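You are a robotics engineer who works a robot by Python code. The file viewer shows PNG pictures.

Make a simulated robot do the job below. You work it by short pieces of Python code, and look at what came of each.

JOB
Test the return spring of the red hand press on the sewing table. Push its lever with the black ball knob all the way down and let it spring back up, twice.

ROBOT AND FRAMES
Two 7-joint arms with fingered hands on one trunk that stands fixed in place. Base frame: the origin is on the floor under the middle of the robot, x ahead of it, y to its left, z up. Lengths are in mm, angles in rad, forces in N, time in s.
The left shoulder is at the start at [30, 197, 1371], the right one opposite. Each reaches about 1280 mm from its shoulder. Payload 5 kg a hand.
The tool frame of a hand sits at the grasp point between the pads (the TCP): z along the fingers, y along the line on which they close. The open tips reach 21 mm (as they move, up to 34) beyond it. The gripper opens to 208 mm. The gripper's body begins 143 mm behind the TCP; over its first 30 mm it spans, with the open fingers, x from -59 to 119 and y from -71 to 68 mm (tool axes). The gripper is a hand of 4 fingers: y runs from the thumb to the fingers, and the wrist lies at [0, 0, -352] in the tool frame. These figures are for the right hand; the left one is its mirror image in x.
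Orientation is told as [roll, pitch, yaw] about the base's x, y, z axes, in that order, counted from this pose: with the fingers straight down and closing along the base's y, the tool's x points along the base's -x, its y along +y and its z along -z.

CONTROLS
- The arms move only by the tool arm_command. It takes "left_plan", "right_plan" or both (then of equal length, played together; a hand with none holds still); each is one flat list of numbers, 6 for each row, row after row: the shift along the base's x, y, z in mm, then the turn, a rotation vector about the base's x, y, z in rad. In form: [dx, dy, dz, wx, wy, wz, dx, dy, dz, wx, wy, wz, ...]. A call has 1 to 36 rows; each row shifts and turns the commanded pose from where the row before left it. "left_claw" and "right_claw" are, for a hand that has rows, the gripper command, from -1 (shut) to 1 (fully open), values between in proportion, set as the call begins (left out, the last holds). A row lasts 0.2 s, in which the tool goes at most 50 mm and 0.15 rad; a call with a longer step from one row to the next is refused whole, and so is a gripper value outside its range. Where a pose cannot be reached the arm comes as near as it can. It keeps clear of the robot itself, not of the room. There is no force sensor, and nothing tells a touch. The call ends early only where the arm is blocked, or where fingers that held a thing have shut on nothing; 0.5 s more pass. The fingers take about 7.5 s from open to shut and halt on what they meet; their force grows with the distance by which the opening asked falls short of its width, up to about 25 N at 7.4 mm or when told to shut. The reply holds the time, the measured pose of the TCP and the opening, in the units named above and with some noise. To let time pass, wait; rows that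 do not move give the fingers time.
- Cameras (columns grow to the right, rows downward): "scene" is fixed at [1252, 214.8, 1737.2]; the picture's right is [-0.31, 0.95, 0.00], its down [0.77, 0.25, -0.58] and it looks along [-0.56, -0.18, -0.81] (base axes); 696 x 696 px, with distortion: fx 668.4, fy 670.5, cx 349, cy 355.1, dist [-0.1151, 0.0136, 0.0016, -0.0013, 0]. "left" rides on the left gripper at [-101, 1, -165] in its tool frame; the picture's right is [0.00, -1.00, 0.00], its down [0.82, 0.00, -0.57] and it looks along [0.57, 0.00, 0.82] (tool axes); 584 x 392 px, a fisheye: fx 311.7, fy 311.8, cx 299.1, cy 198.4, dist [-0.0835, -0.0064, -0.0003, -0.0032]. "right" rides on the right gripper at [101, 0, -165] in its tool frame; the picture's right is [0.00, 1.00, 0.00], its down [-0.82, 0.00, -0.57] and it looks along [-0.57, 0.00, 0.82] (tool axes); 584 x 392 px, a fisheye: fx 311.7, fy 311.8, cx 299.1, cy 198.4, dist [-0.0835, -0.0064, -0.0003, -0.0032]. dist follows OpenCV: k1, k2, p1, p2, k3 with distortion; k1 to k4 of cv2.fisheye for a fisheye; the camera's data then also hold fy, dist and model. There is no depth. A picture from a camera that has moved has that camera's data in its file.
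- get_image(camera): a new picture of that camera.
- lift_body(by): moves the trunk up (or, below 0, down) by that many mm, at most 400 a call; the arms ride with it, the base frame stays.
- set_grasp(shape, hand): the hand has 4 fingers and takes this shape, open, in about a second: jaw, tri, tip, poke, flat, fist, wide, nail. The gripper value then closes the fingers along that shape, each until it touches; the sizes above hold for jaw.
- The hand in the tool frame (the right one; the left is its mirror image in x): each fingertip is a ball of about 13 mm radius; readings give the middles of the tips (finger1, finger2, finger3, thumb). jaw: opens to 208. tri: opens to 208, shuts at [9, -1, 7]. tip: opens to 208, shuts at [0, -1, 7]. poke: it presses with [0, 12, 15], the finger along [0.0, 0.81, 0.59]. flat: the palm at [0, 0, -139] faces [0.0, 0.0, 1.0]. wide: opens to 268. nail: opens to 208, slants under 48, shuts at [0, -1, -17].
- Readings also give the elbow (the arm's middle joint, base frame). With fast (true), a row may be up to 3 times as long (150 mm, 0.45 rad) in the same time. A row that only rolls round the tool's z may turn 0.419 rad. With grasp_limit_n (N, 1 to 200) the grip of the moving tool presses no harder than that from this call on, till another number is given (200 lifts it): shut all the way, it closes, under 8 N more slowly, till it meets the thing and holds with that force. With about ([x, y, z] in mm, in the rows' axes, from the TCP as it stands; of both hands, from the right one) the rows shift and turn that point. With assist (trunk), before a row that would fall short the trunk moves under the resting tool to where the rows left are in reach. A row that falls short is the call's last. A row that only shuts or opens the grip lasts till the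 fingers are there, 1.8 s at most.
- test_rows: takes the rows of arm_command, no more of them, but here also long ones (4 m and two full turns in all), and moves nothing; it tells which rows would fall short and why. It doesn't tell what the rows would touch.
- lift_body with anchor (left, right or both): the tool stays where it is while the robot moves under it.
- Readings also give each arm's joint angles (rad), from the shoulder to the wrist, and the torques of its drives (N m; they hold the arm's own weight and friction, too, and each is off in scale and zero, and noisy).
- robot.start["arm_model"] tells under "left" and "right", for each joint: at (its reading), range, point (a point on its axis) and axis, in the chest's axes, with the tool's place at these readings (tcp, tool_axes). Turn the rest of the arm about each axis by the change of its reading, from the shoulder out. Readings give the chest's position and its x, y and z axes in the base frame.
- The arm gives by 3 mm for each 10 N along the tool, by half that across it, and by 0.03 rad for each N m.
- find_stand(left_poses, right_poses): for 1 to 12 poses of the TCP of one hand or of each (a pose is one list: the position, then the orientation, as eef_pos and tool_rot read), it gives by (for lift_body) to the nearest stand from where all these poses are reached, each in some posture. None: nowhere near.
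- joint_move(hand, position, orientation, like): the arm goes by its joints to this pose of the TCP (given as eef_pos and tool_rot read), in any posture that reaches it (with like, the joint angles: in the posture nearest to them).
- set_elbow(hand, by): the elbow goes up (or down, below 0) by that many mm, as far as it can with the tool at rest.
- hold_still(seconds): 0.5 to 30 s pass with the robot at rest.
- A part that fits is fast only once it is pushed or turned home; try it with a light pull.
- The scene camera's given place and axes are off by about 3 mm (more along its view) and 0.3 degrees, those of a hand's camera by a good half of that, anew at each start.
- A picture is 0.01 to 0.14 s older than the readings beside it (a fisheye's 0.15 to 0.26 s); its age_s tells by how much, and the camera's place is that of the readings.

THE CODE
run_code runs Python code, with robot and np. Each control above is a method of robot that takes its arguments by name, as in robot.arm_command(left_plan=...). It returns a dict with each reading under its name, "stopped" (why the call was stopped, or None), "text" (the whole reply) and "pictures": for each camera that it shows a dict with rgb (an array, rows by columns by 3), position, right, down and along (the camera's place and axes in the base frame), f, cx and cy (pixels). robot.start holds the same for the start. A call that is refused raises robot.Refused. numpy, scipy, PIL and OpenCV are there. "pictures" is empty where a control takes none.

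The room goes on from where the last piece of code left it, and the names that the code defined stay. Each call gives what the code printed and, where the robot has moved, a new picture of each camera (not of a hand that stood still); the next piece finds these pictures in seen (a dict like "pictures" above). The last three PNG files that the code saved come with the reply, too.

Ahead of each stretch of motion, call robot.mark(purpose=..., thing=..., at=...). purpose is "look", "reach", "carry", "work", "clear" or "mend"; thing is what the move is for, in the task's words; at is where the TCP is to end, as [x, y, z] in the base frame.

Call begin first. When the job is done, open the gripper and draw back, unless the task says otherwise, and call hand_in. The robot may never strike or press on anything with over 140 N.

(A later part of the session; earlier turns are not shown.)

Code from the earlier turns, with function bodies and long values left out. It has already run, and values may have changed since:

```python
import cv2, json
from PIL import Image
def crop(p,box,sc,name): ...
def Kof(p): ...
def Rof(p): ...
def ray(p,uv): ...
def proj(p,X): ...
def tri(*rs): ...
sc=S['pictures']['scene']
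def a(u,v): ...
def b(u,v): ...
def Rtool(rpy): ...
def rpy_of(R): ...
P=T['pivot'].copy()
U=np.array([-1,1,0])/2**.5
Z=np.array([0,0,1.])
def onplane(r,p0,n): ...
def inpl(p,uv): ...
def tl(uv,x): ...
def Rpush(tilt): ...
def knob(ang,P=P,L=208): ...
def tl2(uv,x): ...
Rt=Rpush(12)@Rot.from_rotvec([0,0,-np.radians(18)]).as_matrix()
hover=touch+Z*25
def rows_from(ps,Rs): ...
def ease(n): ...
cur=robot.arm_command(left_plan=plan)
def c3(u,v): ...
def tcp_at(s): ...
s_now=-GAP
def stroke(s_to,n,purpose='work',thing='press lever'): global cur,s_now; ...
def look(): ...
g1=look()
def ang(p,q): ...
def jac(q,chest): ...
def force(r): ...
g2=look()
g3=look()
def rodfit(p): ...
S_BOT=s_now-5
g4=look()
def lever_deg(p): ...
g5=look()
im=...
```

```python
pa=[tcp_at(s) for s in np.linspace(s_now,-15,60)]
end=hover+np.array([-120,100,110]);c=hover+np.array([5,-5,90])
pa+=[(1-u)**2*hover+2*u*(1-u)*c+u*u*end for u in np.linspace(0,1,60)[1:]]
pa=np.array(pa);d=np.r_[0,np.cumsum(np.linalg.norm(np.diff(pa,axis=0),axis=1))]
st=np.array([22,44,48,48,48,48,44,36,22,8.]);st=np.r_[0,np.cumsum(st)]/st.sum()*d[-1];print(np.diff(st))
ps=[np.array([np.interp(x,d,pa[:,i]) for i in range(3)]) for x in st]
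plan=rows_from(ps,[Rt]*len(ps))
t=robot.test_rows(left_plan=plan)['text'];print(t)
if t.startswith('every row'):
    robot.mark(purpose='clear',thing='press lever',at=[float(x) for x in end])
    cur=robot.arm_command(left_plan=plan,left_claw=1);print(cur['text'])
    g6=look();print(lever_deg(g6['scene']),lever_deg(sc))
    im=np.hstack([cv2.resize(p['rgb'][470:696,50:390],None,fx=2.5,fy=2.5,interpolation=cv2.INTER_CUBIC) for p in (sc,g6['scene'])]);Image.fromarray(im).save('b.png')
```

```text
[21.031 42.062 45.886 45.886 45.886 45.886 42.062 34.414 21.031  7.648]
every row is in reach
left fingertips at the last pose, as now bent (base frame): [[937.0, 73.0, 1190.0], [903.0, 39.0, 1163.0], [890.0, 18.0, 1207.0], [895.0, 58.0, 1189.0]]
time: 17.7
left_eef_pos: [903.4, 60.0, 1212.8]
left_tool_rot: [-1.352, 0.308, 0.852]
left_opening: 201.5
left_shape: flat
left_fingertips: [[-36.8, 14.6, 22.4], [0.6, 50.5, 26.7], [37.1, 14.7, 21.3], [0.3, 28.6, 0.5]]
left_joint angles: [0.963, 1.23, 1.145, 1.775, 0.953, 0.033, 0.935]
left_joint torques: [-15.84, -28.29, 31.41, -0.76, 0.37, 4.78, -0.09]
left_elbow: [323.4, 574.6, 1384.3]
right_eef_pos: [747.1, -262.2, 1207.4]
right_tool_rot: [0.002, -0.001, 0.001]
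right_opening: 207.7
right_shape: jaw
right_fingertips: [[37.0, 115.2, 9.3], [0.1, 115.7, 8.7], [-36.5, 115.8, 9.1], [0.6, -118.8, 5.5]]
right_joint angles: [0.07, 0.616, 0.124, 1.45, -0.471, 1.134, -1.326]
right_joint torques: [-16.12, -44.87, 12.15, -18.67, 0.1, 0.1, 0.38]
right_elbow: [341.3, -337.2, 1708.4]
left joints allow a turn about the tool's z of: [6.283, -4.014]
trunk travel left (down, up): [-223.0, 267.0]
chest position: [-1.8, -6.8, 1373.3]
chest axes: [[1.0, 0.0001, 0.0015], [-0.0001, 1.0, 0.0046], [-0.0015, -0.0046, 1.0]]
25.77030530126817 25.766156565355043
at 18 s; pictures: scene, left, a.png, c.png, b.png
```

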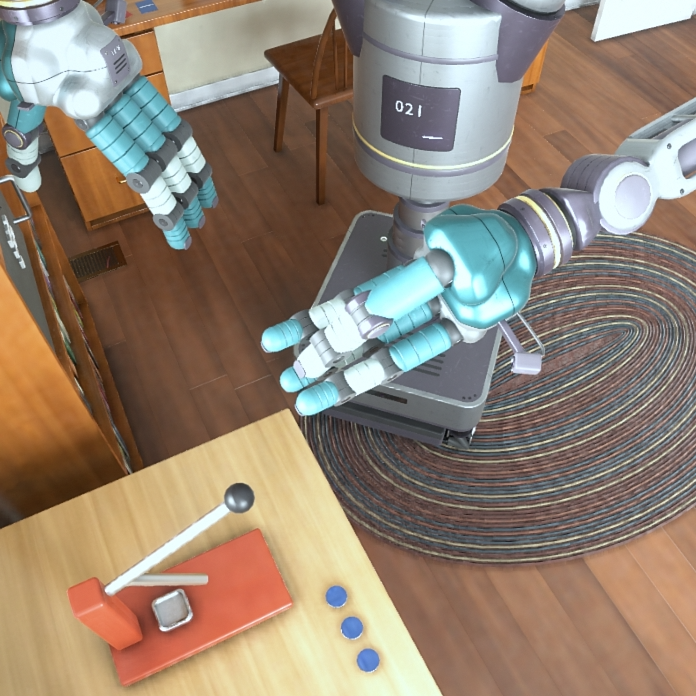

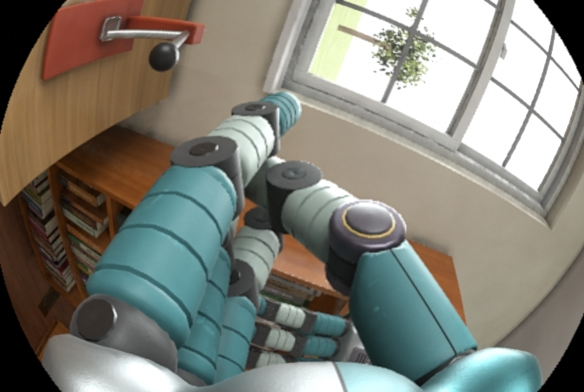

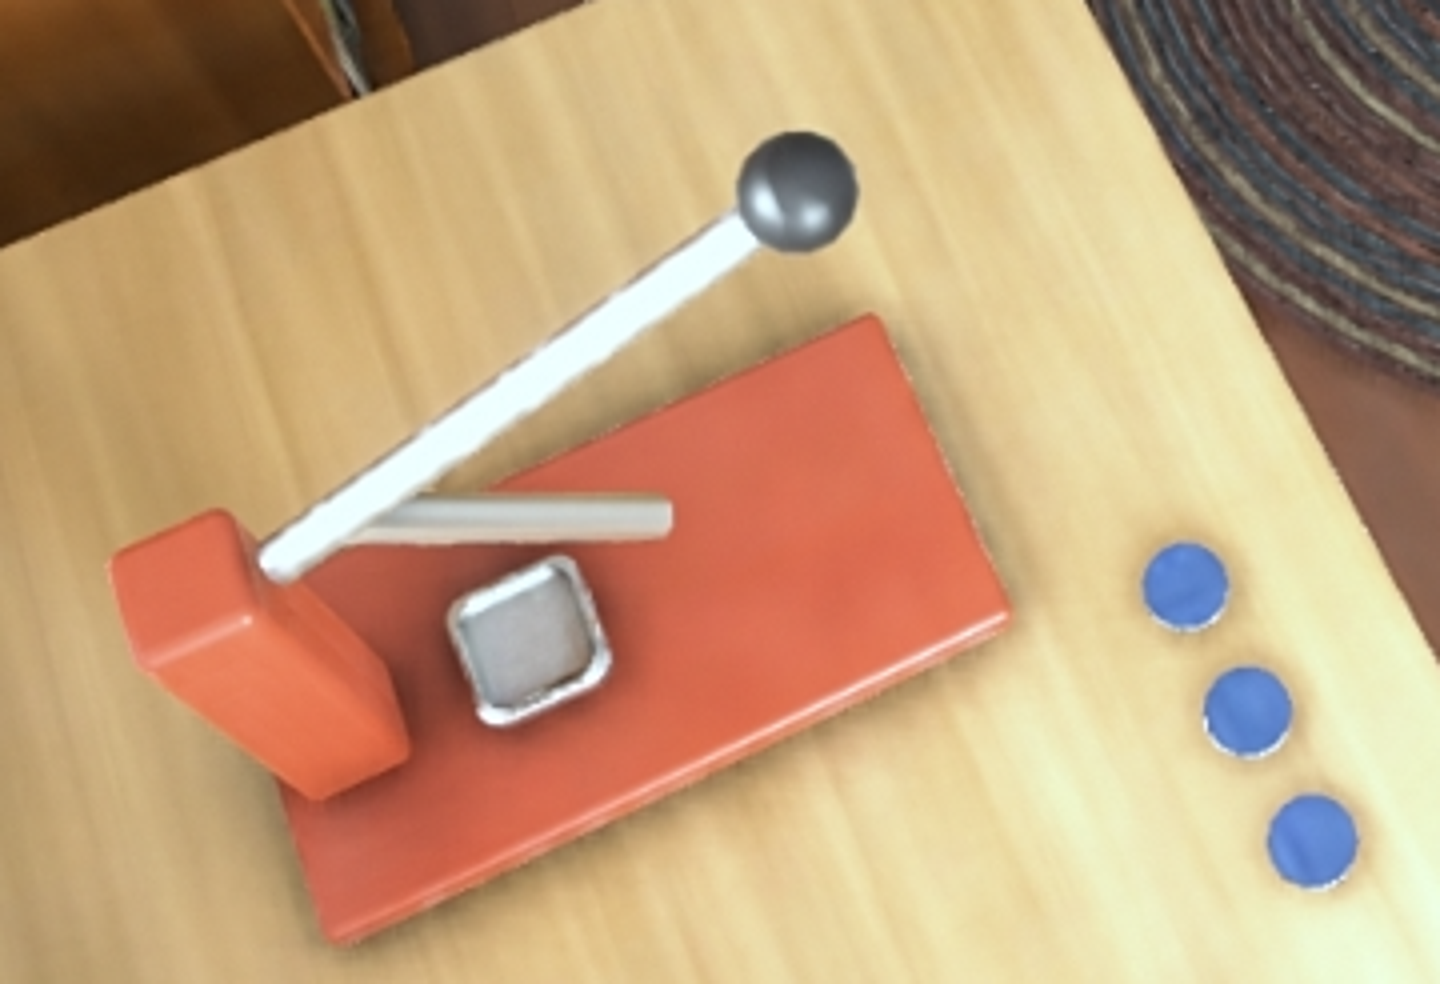

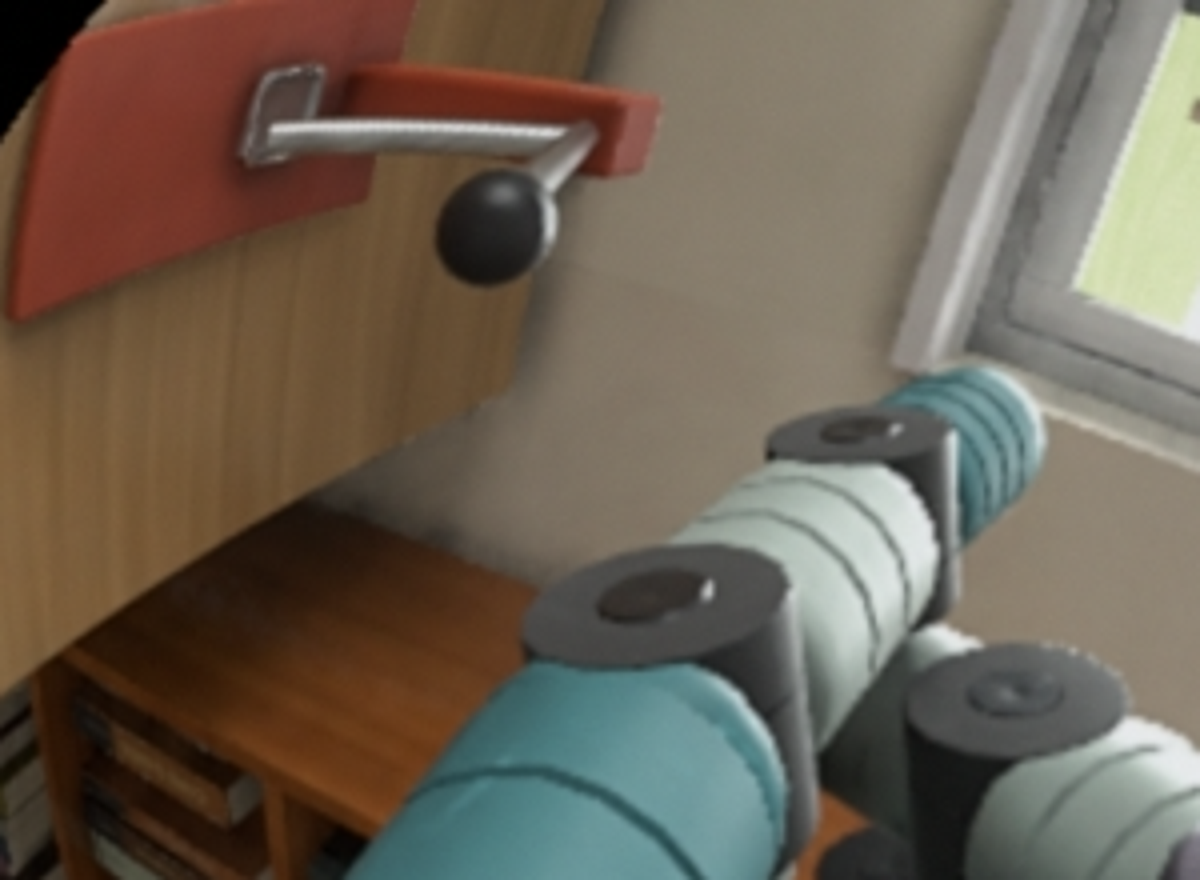

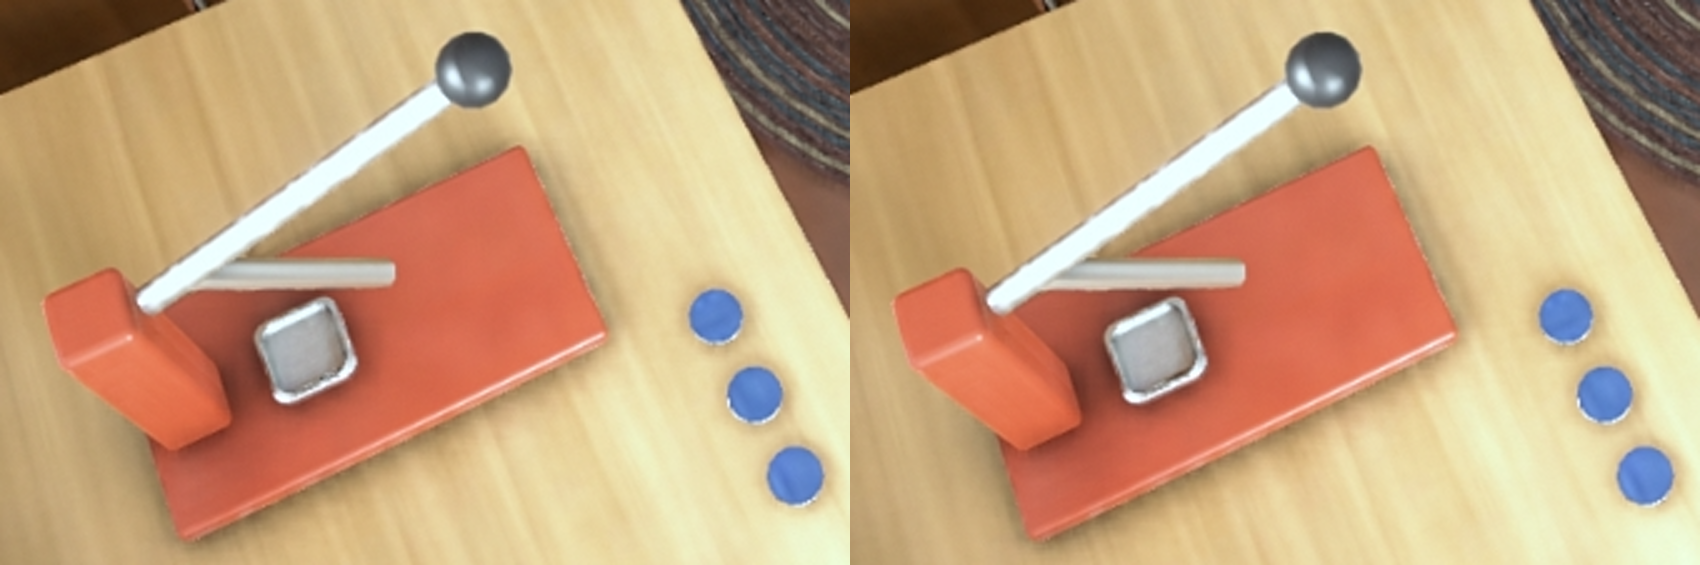

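Request:
hand_in()

```text
Handed in.
```

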